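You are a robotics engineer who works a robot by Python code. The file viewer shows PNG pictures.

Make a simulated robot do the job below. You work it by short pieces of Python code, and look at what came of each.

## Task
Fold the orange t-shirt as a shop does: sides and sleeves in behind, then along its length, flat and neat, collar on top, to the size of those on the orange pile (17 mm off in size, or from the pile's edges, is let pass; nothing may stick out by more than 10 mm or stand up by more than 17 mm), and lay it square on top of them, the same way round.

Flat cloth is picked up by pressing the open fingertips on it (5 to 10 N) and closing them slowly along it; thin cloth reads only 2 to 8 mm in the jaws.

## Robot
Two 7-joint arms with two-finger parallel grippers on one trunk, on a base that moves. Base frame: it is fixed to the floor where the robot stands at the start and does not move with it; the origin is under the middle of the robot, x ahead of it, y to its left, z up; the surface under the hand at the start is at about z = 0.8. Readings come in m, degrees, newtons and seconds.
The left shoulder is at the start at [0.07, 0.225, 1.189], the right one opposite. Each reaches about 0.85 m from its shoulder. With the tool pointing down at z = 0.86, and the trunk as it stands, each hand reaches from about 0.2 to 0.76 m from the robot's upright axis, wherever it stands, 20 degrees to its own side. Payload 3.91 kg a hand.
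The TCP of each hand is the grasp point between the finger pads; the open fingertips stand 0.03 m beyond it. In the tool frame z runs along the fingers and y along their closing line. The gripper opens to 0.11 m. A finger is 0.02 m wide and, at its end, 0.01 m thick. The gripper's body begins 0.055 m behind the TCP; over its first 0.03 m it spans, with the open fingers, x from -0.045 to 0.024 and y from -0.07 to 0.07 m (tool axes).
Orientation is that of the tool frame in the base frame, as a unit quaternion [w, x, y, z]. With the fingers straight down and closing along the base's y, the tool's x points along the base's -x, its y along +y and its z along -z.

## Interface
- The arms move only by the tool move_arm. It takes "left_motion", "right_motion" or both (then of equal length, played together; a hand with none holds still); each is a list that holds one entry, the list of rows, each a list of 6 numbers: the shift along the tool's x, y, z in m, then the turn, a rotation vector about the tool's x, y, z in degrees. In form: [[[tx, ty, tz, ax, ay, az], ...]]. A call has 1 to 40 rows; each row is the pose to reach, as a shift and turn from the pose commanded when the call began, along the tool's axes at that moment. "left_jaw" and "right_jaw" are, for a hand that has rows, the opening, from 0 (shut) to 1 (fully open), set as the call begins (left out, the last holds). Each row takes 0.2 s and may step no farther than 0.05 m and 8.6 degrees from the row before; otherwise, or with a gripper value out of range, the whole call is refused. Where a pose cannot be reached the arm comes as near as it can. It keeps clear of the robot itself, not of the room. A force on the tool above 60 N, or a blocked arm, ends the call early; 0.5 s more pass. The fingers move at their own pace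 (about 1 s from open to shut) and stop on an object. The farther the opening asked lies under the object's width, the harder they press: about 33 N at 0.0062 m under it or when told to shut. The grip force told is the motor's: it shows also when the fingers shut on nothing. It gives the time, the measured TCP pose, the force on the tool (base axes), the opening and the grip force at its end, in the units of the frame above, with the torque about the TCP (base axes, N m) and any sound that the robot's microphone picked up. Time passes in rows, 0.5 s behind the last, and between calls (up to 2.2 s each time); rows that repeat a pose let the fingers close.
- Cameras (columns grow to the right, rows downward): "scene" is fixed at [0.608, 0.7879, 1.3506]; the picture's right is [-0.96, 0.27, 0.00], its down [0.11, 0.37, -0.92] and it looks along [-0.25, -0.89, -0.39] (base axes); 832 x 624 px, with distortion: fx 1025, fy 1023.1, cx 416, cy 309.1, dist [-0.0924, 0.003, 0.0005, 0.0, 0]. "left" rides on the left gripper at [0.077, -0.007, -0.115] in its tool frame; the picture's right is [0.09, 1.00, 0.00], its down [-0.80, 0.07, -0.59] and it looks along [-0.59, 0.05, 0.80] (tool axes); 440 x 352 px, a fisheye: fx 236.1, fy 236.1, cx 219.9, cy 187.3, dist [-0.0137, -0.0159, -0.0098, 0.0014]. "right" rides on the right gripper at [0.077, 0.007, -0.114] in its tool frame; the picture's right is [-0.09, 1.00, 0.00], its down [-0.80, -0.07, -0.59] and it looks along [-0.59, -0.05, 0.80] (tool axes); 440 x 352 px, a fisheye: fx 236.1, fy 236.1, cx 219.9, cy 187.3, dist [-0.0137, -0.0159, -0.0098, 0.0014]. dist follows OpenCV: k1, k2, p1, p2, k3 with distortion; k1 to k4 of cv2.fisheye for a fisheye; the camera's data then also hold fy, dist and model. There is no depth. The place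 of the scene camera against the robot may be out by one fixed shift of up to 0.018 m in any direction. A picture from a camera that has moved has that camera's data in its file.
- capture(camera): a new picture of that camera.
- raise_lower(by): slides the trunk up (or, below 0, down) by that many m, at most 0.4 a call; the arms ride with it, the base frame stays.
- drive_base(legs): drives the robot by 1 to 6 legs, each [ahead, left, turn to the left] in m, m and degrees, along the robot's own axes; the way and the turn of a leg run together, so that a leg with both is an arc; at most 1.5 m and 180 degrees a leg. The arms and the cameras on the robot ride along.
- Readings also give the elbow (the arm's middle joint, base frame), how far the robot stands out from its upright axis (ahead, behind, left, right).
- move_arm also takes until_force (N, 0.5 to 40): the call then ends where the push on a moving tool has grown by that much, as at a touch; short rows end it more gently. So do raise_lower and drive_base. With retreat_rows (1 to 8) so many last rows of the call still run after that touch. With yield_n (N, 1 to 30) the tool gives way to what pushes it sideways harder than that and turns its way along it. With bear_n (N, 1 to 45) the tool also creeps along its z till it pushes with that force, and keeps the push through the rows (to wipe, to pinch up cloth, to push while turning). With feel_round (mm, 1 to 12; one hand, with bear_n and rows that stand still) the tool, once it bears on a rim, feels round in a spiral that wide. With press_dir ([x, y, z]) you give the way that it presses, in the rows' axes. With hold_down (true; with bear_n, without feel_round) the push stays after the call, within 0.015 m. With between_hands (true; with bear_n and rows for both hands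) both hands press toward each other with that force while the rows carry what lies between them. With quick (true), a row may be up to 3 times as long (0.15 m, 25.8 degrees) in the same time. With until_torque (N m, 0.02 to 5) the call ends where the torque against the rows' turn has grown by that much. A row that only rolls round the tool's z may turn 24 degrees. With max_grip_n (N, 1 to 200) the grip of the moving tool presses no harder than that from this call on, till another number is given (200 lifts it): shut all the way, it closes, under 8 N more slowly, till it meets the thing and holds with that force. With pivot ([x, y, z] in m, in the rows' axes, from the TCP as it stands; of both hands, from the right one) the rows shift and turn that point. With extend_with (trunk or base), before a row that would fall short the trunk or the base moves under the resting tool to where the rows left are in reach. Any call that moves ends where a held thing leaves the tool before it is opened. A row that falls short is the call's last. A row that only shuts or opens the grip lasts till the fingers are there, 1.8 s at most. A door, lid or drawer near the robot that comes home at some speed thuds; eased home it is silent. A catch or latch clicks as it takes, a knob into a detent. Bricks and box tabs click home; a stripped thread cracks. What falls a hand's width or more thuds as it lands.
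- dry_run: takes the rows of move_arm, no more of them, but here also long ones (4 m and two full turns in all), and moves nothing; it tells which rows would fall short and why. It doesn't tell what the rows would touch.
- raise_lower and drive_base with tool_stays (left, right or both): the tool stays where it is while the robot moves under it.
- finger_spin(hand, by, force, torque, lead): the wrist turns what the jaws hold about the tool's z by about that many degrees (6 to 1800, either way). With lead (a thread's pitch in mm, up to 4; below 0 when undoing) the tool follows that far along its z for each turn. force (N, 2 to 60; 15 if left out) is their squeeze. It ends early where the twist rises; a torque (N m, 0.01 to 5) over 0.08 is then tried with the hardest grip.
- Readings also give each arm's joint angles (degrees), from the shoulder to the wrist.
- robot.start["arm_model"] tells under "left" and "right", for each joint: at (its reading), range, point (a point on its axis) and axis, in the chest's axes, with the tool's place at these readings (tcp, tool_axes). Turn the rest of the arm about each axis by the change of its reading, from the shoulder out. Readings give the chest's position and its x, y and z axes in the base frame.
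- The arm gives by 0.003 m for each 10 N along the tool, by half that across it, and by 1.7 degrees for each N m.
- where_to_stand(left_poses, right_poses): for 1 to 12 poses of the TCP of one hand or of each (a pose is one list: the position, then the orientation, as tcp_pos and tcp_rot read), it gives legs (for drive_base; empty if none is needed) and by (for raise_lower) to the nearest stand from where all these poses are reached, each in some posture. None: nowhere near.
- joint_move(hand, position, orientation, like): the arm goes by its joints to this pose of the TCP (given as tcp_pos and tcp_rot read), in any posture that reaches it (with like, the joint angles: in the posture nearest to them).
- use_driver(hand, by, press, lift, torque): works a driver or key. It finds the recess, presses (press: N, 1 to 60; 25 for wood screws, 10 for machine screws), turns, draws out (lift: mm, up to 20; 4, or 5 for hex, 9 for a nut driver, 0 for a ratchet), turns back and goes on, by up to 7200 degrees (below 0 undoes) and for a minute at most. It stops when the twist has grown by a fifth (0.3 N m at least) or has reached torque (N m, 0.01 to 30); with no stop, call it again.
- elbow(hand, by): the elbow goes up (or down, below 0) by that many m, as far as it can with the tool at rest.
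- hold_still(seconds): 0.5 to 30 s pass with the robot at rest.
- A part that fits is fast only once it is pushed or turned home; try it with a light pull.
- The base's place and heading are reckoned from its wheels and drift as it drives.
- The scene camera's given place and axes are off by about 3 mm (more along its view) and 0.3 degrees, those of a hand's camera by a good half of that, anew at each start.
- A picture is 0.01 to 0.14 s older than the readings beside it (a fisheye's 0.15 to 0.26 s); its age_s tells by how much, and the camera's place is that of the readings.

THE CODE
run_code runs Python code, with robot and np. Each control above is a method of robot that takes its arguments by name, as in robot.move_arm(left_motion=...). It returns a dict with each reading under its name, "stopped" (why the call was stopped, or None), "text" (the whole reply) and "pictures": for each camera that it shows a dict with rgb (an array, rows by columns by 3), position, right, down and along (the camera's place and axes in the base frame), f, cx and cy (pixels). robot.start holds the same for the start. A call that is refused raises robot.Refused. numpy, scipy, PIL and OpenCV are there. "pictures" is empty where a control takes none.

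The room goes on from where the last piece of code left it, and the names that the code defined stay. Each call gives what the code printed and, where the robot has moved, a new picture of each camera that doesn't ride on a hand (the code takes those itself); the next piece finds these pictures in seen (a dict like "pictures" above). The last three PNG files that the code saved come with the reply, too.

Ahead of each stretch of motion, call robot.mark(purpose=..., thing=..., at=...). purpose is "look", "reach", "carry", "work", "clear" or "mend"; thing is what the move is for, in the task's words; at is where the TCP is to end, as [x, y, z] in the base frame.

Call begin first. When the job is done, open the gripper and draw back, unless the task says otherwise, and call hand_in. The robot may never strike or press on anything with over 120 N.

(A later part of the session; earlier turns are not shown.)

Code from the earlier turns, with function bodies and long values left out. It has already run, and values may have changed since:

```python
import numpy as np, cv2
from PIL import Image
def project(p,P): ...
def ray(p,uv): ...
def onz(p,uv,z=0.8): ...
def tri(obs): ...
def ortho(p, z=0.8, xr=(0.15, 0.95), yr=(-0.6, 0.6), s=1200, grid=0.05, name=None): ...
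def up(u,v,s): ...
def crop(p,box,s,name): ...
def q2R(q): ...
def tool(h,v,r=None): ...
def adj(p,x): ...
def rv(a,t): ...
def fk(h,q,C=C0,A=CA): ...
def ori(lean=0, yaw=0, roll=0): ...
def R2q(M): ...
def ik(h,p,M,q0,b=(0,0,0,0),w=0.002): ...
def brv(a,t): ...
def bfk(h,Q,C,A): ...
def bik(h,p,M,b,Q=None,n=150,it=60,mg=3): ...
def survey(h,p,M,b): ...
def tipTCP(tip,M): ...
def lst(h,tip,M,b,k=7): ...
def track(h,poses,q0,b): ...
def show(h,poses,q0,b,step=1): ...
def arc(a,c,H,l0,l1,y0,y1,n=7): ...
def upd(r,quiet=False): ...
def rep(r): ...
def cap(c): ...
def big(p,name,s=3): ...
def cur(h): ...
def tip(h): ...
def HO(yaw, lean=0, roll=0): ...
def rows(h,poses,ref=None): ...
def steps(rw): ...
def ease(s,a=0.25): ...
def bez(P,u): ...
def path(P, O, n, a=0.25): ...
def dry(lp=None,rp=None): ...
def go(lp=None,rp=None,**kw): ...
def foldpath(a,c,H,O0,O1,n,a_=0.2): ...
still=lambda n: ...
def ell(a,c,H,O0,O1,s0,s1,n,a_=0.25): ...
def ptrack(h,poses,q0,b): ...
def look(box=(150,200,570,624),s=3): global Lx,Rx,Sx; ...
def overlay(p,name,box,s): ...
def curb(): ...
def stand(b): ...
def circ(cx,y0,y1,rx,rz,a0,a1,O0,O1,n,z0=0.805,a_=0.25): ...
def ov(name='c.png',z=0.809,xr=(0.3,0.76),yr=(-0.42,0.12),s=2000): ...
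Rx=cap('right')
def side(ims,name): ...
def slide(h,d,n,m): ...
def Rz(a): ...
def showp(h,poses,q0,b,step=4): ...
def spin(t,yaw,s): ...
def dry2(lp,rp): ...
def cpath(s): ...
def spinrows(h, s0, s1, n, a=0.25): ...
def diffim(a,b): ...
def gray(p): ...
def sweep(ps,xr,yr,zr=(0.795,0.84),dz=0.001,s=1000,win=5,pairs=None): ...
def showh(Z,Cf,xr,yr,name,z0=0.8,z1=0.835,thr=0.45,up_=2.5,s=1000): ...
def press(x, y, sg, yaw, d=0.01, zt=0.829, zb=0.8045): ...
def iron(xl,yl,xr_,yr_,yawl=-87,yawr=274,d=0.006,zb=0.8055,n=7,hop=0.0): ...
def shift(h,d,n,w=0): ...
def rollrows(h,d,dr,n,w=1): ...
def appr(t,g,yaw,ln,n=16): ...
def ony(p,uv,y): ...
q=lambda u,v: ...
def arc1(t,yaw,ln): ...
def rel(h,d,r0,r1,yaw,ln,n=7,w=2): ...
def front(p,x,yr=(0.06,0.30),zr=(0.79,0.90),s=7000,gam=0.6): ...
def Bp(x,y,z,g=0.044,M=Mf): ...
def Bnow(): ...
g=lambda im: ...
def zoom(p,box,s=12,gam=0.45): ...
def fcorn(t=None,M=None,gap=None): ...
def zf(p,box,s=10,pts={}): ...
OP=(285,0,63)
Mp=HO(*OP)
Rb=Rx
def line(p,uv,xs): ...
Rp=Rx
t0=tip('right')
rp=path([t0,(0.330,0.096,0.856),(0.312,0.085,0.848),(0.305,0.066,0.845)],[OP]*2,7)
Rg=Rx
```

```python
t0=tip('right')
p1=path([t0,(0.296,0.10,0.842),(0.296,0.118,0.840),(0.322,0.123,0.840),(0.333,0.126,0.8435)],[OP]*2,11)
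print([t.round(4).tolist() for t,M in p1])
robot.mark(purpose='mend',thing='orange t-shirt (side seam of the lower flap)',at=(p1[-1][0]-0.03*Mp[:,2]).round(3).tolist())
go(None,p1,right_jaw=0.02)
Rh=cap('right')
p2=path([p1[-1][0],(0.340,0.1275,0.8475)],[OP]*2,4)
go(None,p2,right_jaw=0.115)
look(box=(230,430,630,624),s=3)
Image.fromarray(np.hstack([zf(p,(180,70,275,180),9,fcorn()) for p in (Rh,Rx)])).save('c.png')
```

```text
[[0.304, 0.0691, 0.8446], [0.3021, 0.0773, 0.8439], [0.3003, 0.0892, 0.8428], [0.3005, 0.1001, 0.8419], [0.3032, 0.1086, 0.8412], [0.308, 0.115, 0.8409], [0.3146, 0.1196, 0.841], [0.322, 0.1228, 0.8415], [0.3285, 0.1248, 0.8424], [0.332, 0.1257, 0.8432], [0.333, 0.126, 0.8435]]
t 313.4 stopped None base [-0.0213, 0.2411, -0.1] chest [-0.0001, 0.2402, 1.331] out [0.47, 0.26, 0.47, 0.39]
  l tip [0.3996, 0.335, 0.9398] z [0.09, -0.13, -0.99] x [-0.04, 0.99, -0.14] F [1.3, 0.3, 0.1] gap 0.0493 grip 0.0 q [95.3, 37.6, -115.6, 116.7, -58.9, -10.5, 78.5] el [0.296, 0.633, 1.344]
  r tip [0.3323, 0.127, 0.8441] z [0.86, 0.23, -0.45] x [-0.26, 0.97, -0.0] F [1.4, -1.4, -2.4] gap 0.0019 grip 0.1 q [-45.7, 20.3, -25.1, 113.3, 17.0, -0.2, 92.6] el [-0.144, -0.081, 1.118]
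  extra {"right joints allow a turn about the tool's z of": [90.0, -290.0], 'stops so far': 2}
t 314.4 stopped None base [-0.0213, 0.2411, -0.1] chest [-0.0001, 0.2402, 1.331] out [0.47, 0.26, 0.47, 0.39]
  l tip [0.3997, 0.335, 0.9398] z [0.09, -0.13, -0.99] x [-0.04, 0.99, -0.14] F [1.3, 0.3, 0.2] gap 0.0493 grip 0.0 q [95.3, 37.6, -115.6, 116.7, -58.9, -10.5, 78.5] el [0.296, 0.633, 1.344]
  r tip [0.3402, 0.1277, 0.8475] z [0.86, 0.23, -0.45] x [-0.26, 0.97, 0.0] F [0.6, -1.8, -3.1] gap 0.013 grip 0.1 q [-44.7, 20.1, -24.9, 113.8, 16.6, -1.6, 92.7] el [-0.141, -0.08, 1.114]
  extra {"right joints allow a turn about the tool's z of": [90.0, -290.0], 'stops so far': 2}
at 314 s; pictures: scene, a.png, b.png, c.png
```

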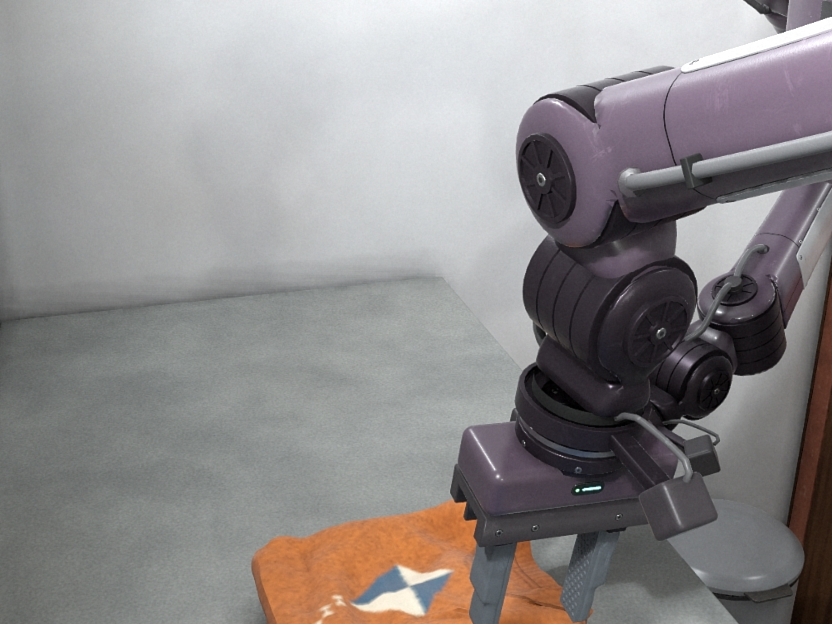

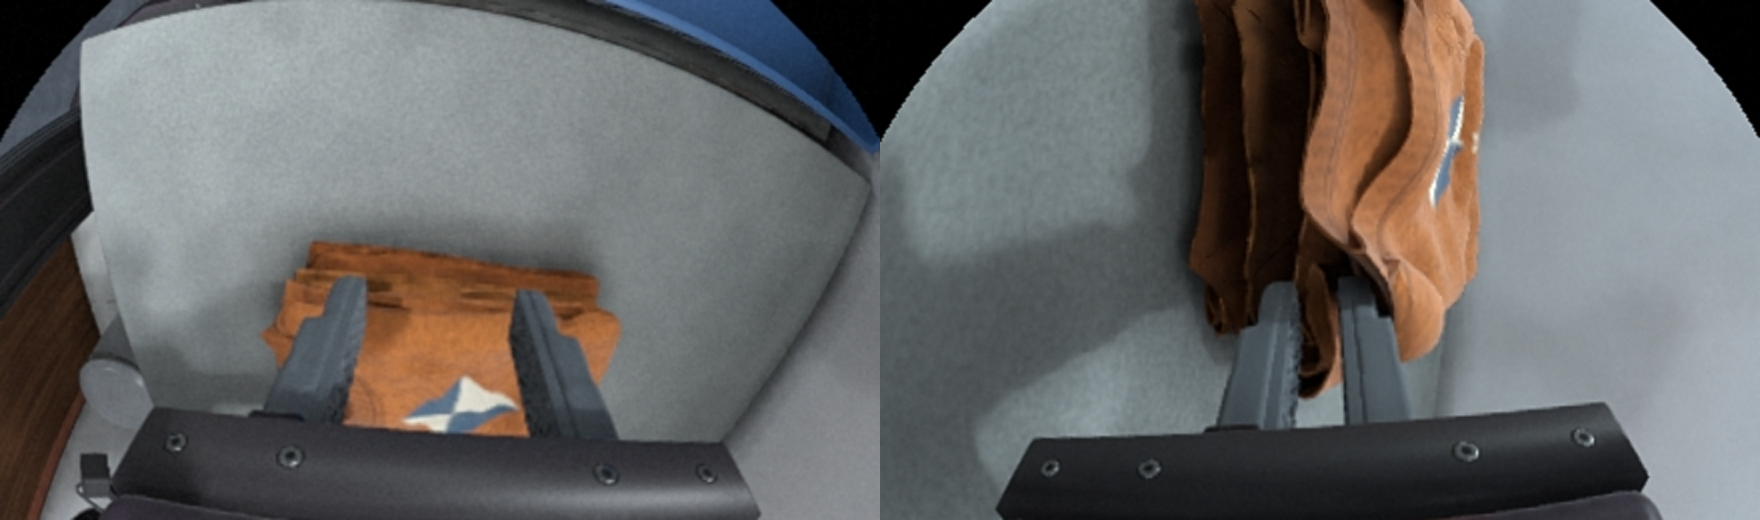

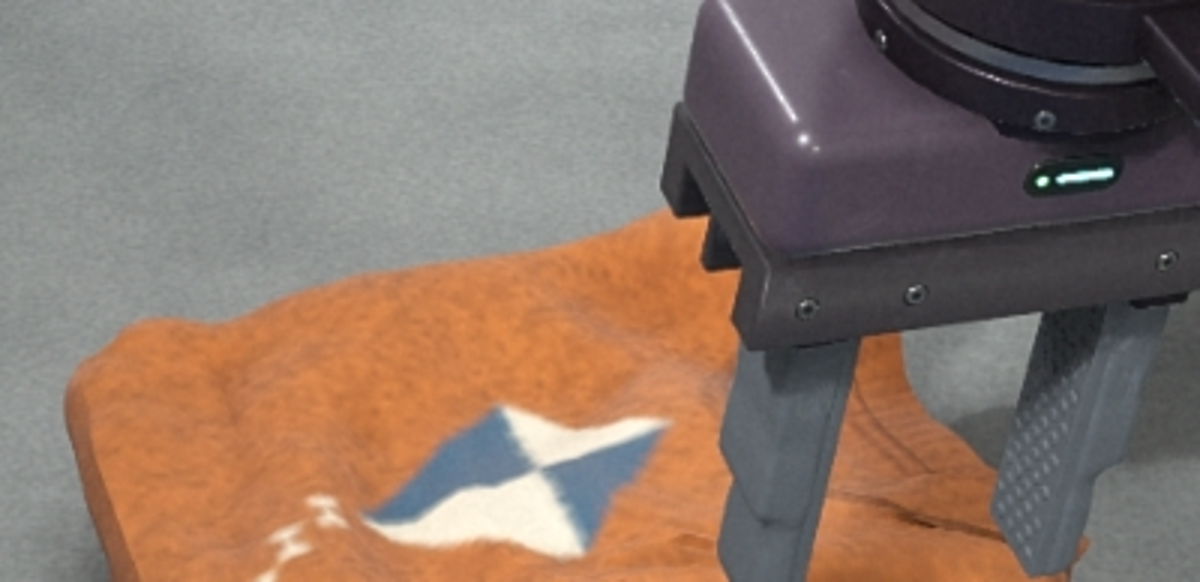

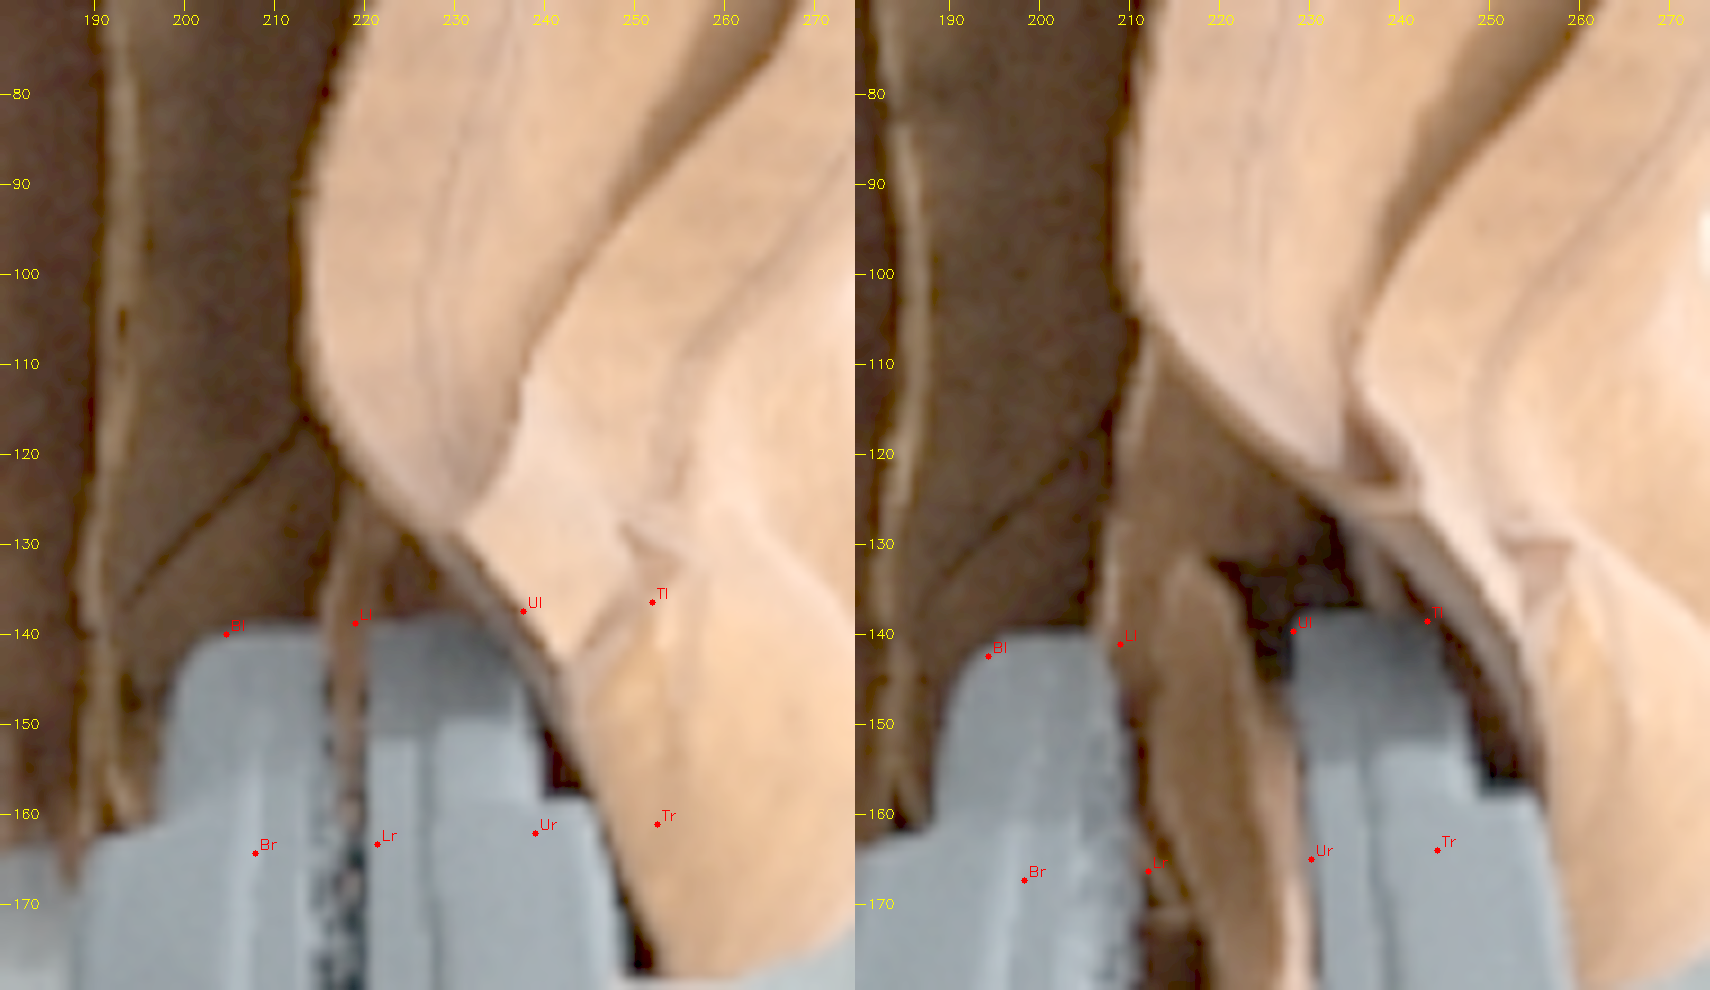

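```python
Ri=Rx
print(tri([(Rp,(209.5,92)),(Ri,(216,132))]))
t0=tip('right')
rp=path([t0,t0+0.0025*Mp[:,1]+0.003*Mp[:,2],t0+0.002*Mp[:,1]+0.012*Mp[:,2]],[OP]*2,4)
robot.mark(purpose='reach',thing='orange t-shirt (side seam of the lower flap)',at=(rp[-1][0]-0.03*Mp[:,2]).round(3).tolist())
go(None,rp)
look(box=(230,430,630,624),s=3)
Image.fromarray(np.hstack([zf(p,(170,90,265,200),9,fcorn()) for p in (Ri,Rx)])).save('c.png')
```

```text
(array([0.33523105, 0.14367958, 0.84796987]), [0.0012, 0.0012])
t 315.5 stopped None base [-0.0213, 0.2411, -0.1] chest [-0.0002, 0.2402, 1.331] out [0.47, 0.26, 0.47, 0.39]
  l tip [0.3996, 0.3349, 0.9398] z [0.09, -0.13, -0.99] x [-0.04, 0.99, -0.14] F [1.4, 0.2, 0.2] gap 0.0493 grip 0.0 q [95.3, 37.6, -115.6, 116.7, -58.9, -10.5, 78.5] el [0.296, 0.633, 1.344]
  r tip [0.3511, 0.1303, 0.844] z [0.86, 0.23, -0.45] x [-0.26, 0.97, 0.0] F [0.8, -1.9, -1.3] gap 0.013 grip 0.1 q [-42.6, 19.2, -25.0, 112.4, 16.0, -2.5, 92.7] el [-0.134, -0.076, 1.107]
  extra {"right joints allow a turn about the tool's z of": [90.0, -290.0], 'stops so far': 2}
at 316 s; pictures: scene, a.png, b.png, c.png
```

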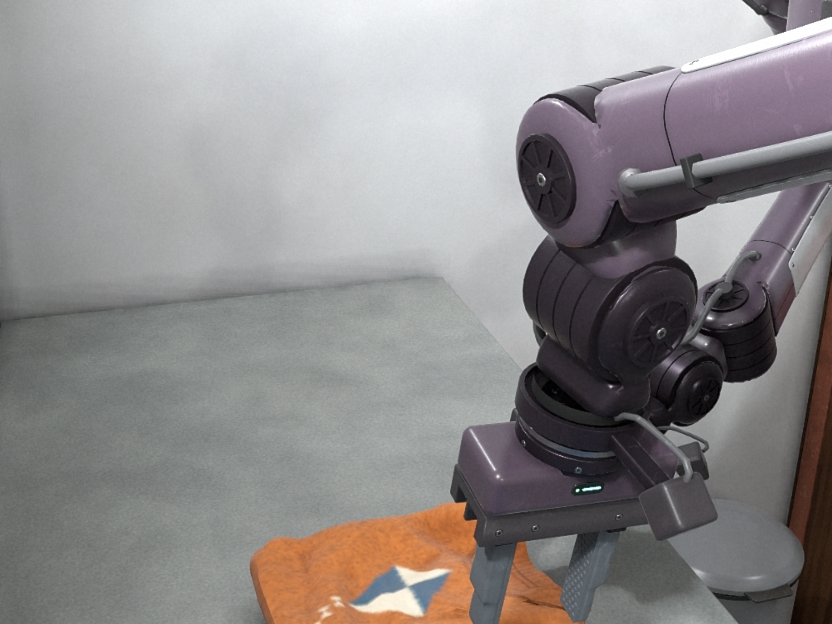

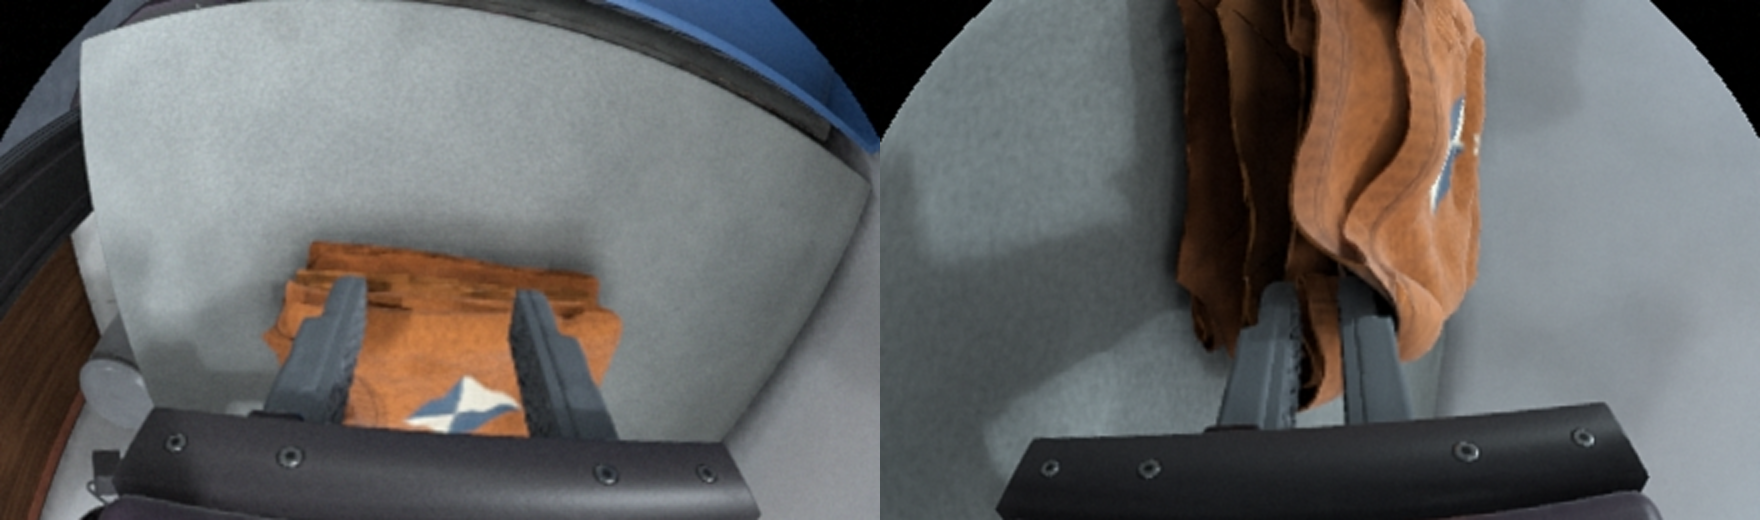

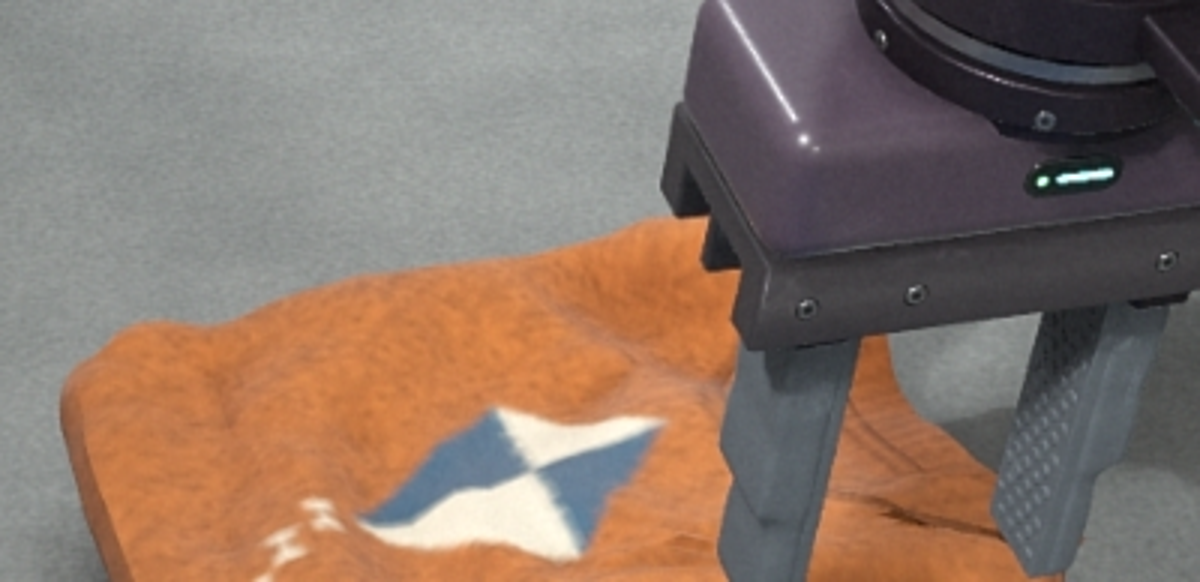

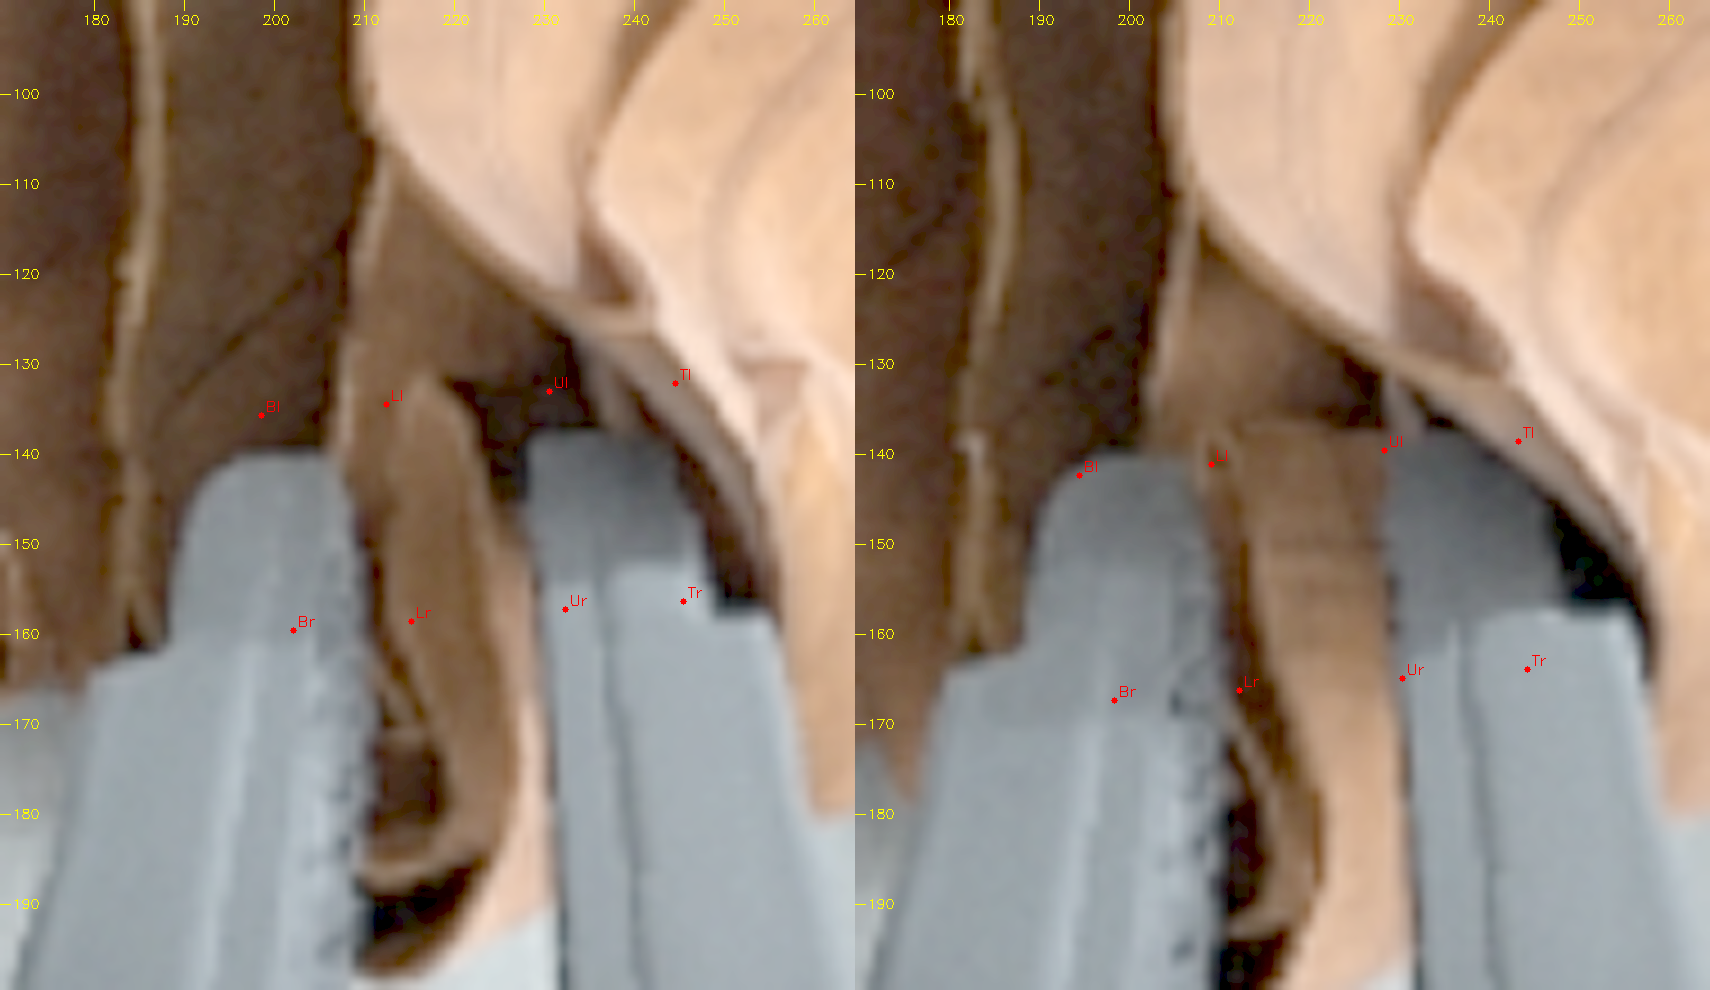

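```python
Rj=Rx
robot.mark(purpose='work',thing='orange t-shirt: draw the lower side flap inward',at=(np.array([0.346,0.134,0.858])-0.03*Mp[:,2]).round(3).tolist())
r=upd(robot.move_arm(right_motion=still(1),right_jaw=0.0))
t0=tip('right')
rp=path([t0,t0+[-0.003,0,0.008],(0.346,0.134,0.858)],[OP]*2,5)
go(None,rp)
look(box=(230,430,630,624),s=3)
Image.fromarray(np.hstack([zf(p,(160,90,265,200),8,{}) for p in (Rj,Rx)])).save('c.png')
```

```text
t 317.5 stopped None base [-0.0213, 0.2411, -0.1] chest [-0.0002, 0.2402, 1.331] out [0.47, 0.26, 0.47, 0.39]
  l tip [0.3996, 0.3349, 0.9399] z [0.09, -0.13, -0.99] x [-0.04, 0.99, -0.14] F [1.3, 0.2, 0.1] gap 0.0493 grip 0.0 q [95.3, 37.6, -115.6, 116.7, -58.9, -10.5, 78.5] el [0.296, 0.633, 1.344]
  r tip [0.3515, 0.1305, 0.8436] z [0.86, 0.23, -0.45] x [-0.26, 0.97, -0.0] F [1.6, -1.6, -1.5] gap 0.0018 grip 32.5 q [-42.5, 19.2, -25.0, 112.3, 16.1, -2.6, 92.5] el [-0.134, -0.075, 1.106]
  extra {'left_mean force': [1.35, 0.27, 0.11], 'right_mean force': [0.97, -1.89, -1.41], "right joints allow a turn about the tool's z of": [90.0, -290.0], 'stops so far': 2}
t 319.2 stopped None base [-0.0213, 0.2411, -0.1] chest [-0.0001, 0.2403, 1.331] out [0.47, 0.26, 0.47, 0.39]
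  l tip [0.3996, 0.335, 0.9398] z [0.09, -0.13, -0.99] x [-0.04, 0.99, -0.14] F [1.2, 0.3, 0.1] gap 0.0493 grip 0.3 q [95.3, 37.6, -115.6, 116.7, -58.9, -10.5, 78.5] el [0.296, 0.633, 1.344]
  r tip [0.3459, 0.134, 0.8576] z [0.86, 0.23, -0.46] x [-0.26, 0.97, -0.0] F [1.6, -2.1, -2.2] gap 0.0018 grip 33.0 q [-44.4, 19.4, -25.5, 115.4, 16.9, -3.6, 91.3] el [-0.141, -0.076, 1.113]
  extra {"right joints allow a turn about the tool's z of": [90.0, -290.0], 'stops so far': 2}
at 319 s; pictures: scene, a.png, b.png, c.png
```

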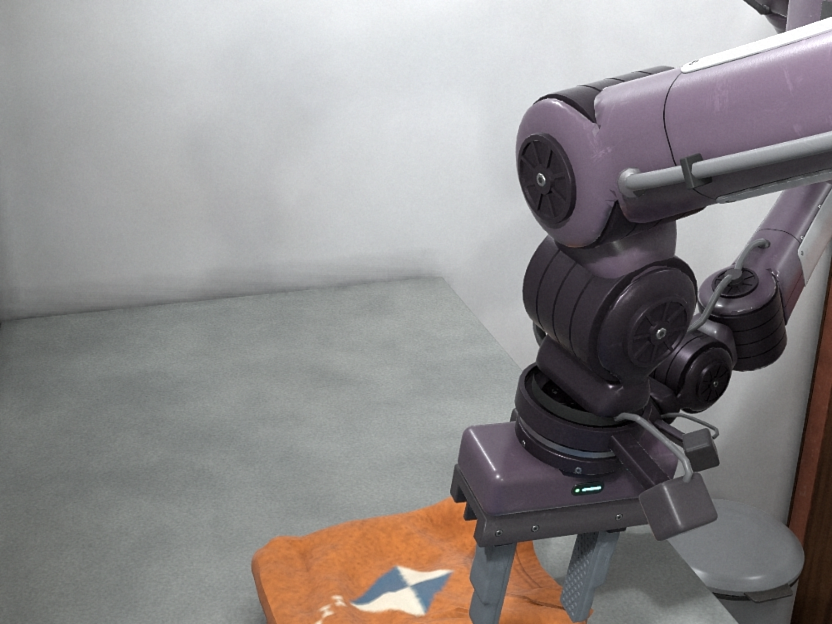

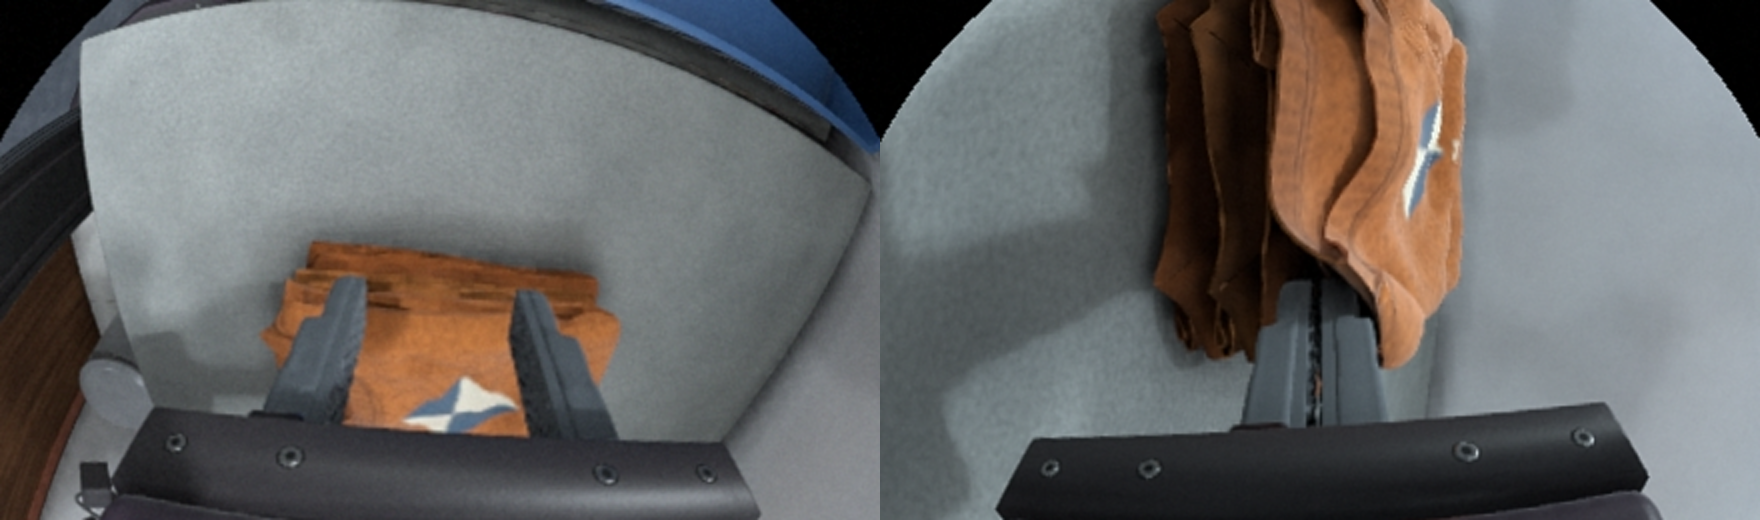

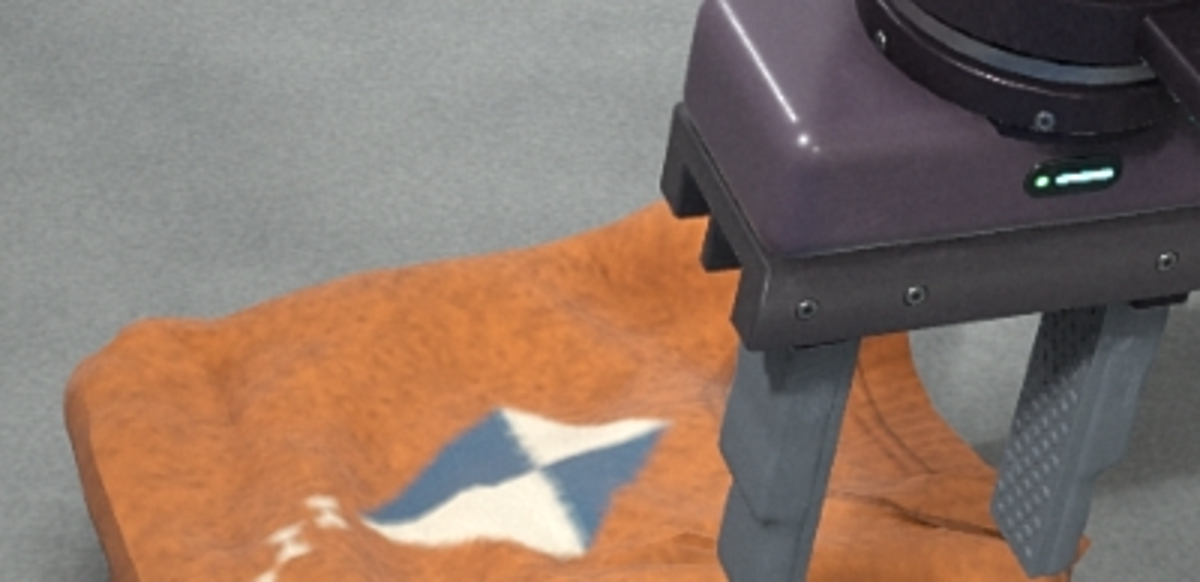

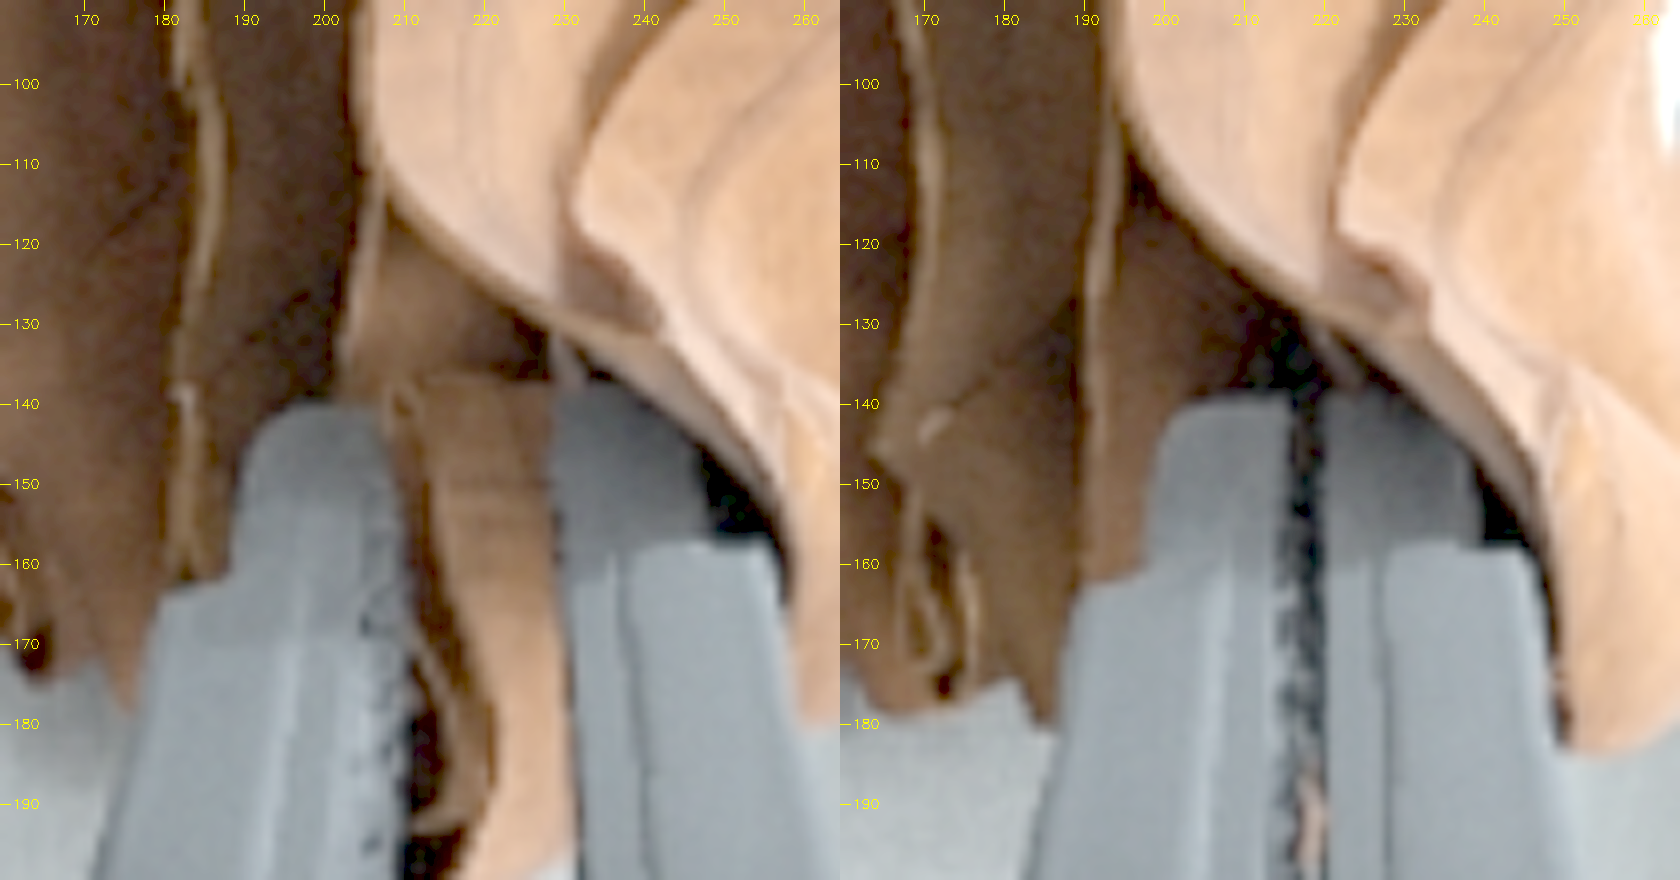

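```python
rp=path([tip('right'),(0.347,0.152,0.858),(0.349,0.166,0.854)],[OP]*2,10)
robot.mark(purpose='work',thing='orange t-shirt: draw the lower side flap inward',at=(rp[-1][0]-0.03*Mp[:,2]).round(3).tolist())
go(None,rp)
look(box=(230,430,630,624),s=3)
Image.fromarray(g(front(Rx,0.34,yr=(0.08,0.28),zr=(0.795,0.895),s=7000,gam=0.9))).save('c.png')
```

```text
t 321.6 stopped None base [-0.0213, 0.2411, -0.1] chest [0.0, 0.2403, 1.331] out [0.47, 0.26, 0.47, 0.37]
  l tip [0.3996, 0.3351, 0.9398] z [0.09, -0.13, -0.99] x [-0.04, 0.99, -0.14] F [1.3, 0.3, 0.2] gap 0.0493 grip 0.1 q [95.3, 37.6, -115.6, 116.7, -58.9, -10.5, 78.5] el [0.296, 0.633, 1.344]
  r tip [0.3492, 0.166, 0.8547] z [0.86, 0.24, -0.45] x [-0.27, 0.96, 0.01] F [1.6, -2.6, -1.7] gap 0.0018 grip 33.0 q [-42.1, 15.5, -28.9, 113.1, 18.1, -3.8, 87.9] el [-0.136, -0.056, 1.101]
  extra {"right joints allow a turn about the tool's z of": [100.0, -290.0], 'stops so far': 2}
at 323 s; pictures: scene, a.png, b.png, c.png
```

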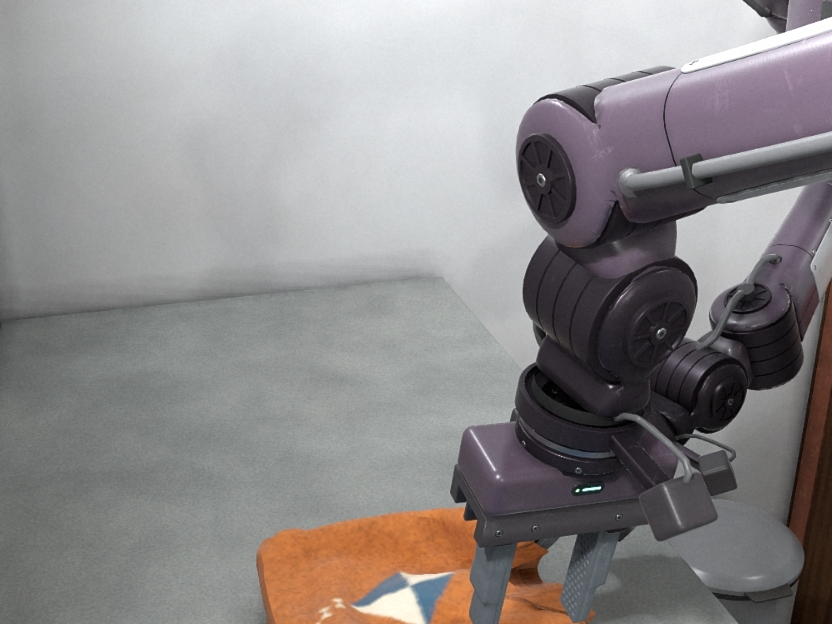

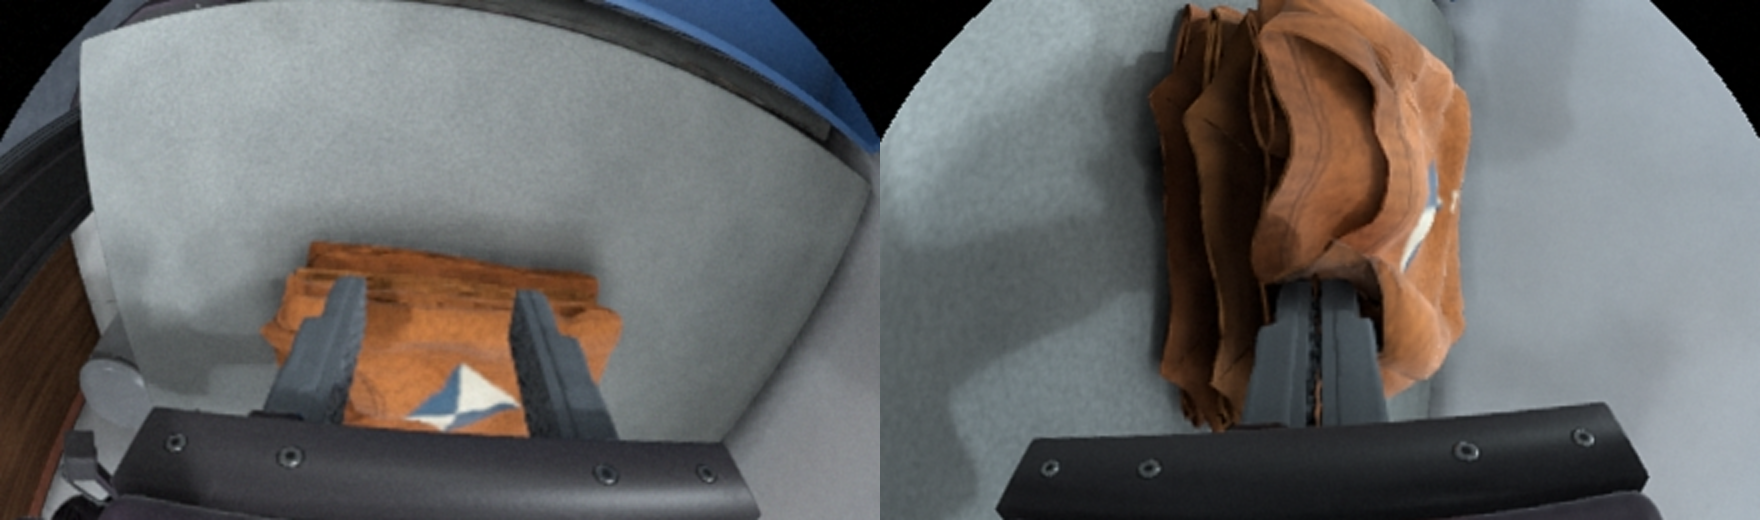

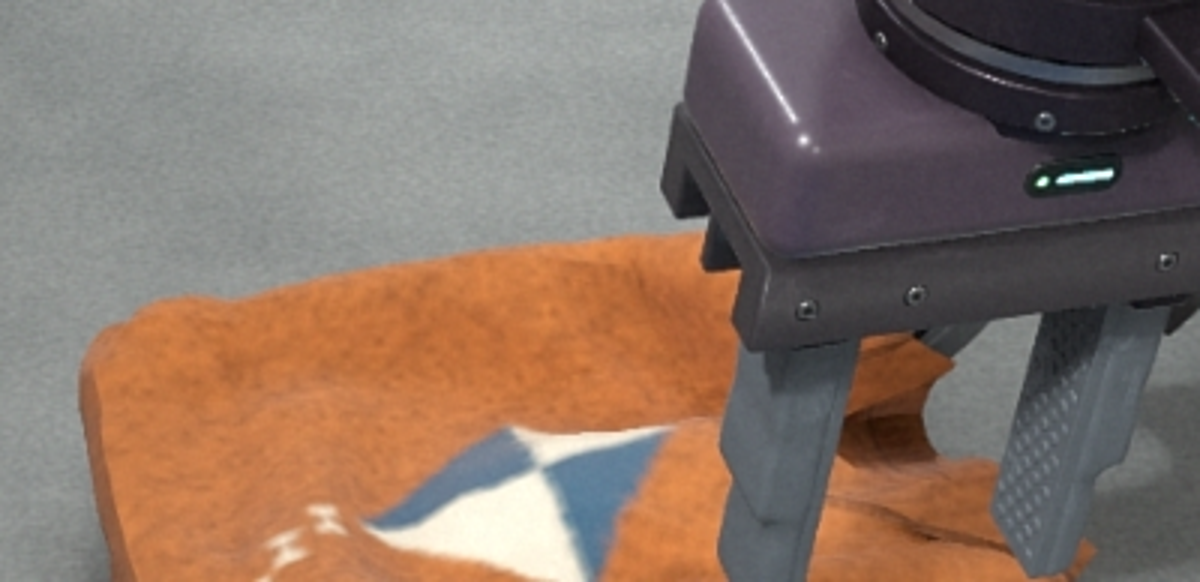

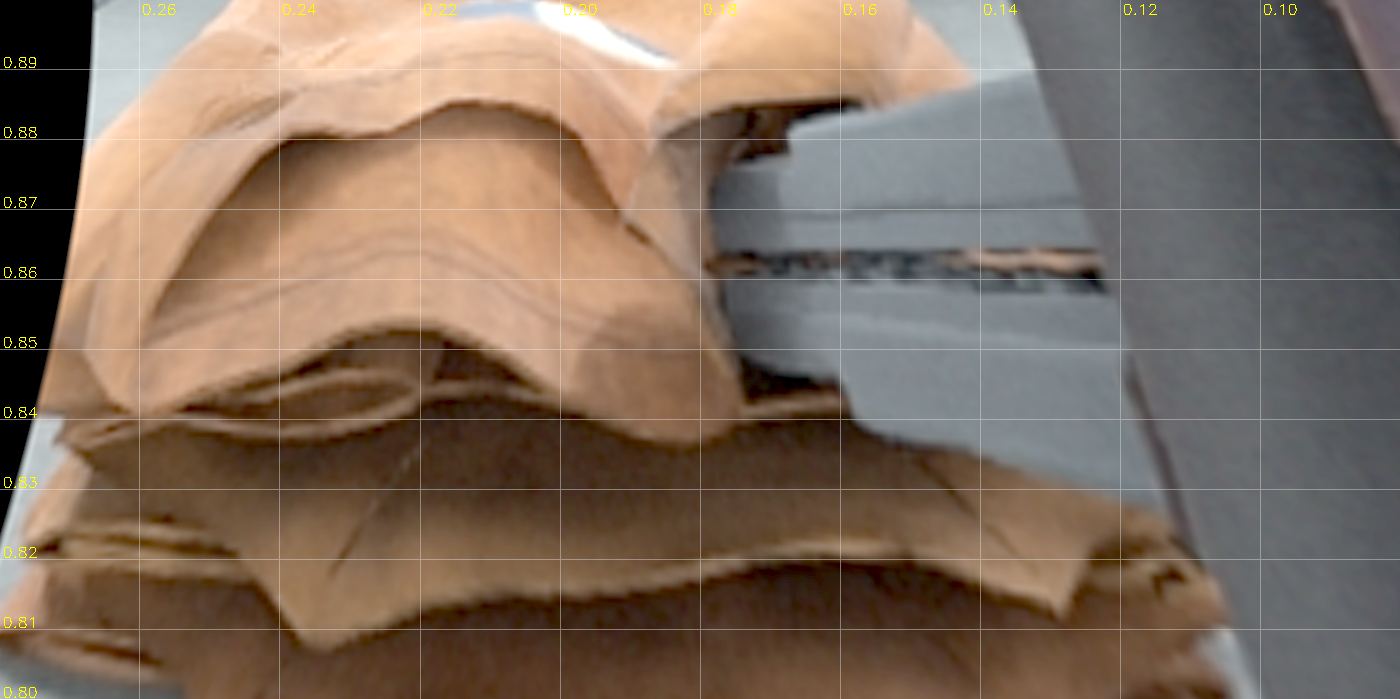

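```python
rp=path([tip('right'),(0.355,0.167,0.853)],[OP]*2,3)
robot.mark(purpose='work',thing='orange t-shirt: lay the lower side flap down',at=(rp[-1][0]-0.03*Mp[:,2]).round(3).tolist())
go(None,rp)
t0=tip('right')
p0=path([t0,t0+[0,0,0.004]],[OP]*2,3)
p1=path([p0[-1][0],(0.331,0.166,0.861)],[OP]*2,6)
robot.mark(purpose='clear',thing='orange t-shirt (lower side flap)',at=(p1[-1][0]-0.03*Mp[:,2]).round(3).tolist())
go(None,p0+p1,right_jaw=0.12)
look(box=(230,430,630,624),s=3)
Image.fromarray(g(front(Rx,0.345,yr=(0.08,0.28),zr=(0.795,0.895),s=7000,gam=0.9))).save('c.png')
```

```text
t 323.9 stopped None base [-0.0213, 0.2411, -0.1] chest [0.0, 0.2404, 1.331] out [0.47, 0.26, 0.47, 0.36]
  l tip [0.3997, 0.3351, 0.9398] z [0.09, -0.13, -0.99] x [-0.04, 0.99, -0.14] F [1.4, 0.3, 0.3] gap 0.0493 grip 0.1 q [95.3, 37.6, -115.6, 116.7, -58.9, -10.5, 78.5] el [0.296, 0.633, 1.344]
  r tip [0.3547, 0.1668, 0.8532] z [0.86, 0.23, -0.46] x [-0.25, 0.97, 0.0] F [-0.3, -1.6, -0.7] gap 0.0018 grip 33.3 q [-41.1, 14.6, -29.1, 112.5, 18.5, -4.7, 87.2] el [-0.133, -0.051, 1.097]
  extra {"right joints allow a turn about the tool's z of": [100.0, -290.0], 'stops so far': 2}
t 325.9 stopped None base [-0.0213, 0.2411, -0.1] chest [-0.0002, 0.2404, 1.331] out [0.47, 0.26, 0.47, 0.37]
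  l tip [0.3996, 0.3352, 0.9398] z [0.09, -0.13, -0.99] x [-0.04, 0.99, -0.14] F [1.4, 0.2, 0.1] gap 0.0493 grip 0.0 q [95.3, 37.6, -115.6, 116.7, -58.9, -10.5, 78.5] el [0.296, 0.633, 1.344]
  r tip [0.3314, 0.1663, 0.8609] z [0.86, 0.23, -0.45] x [-0.26, 0.97, -0.01] F [3.3, 0.0, -1.3] gap 0.0128 grip 0.1 q [-45.3, 15.6, -29.9, 114.9, 20.0, -2.2, 85.8] el [-0.149, -0.056, 1.112]
  extra {"right joints allow a turn about the tool's z of": [100.0, -280.0], 'stops so far': 2}
at 326 s; pictures: scene, a.png, b.png, c.png
```

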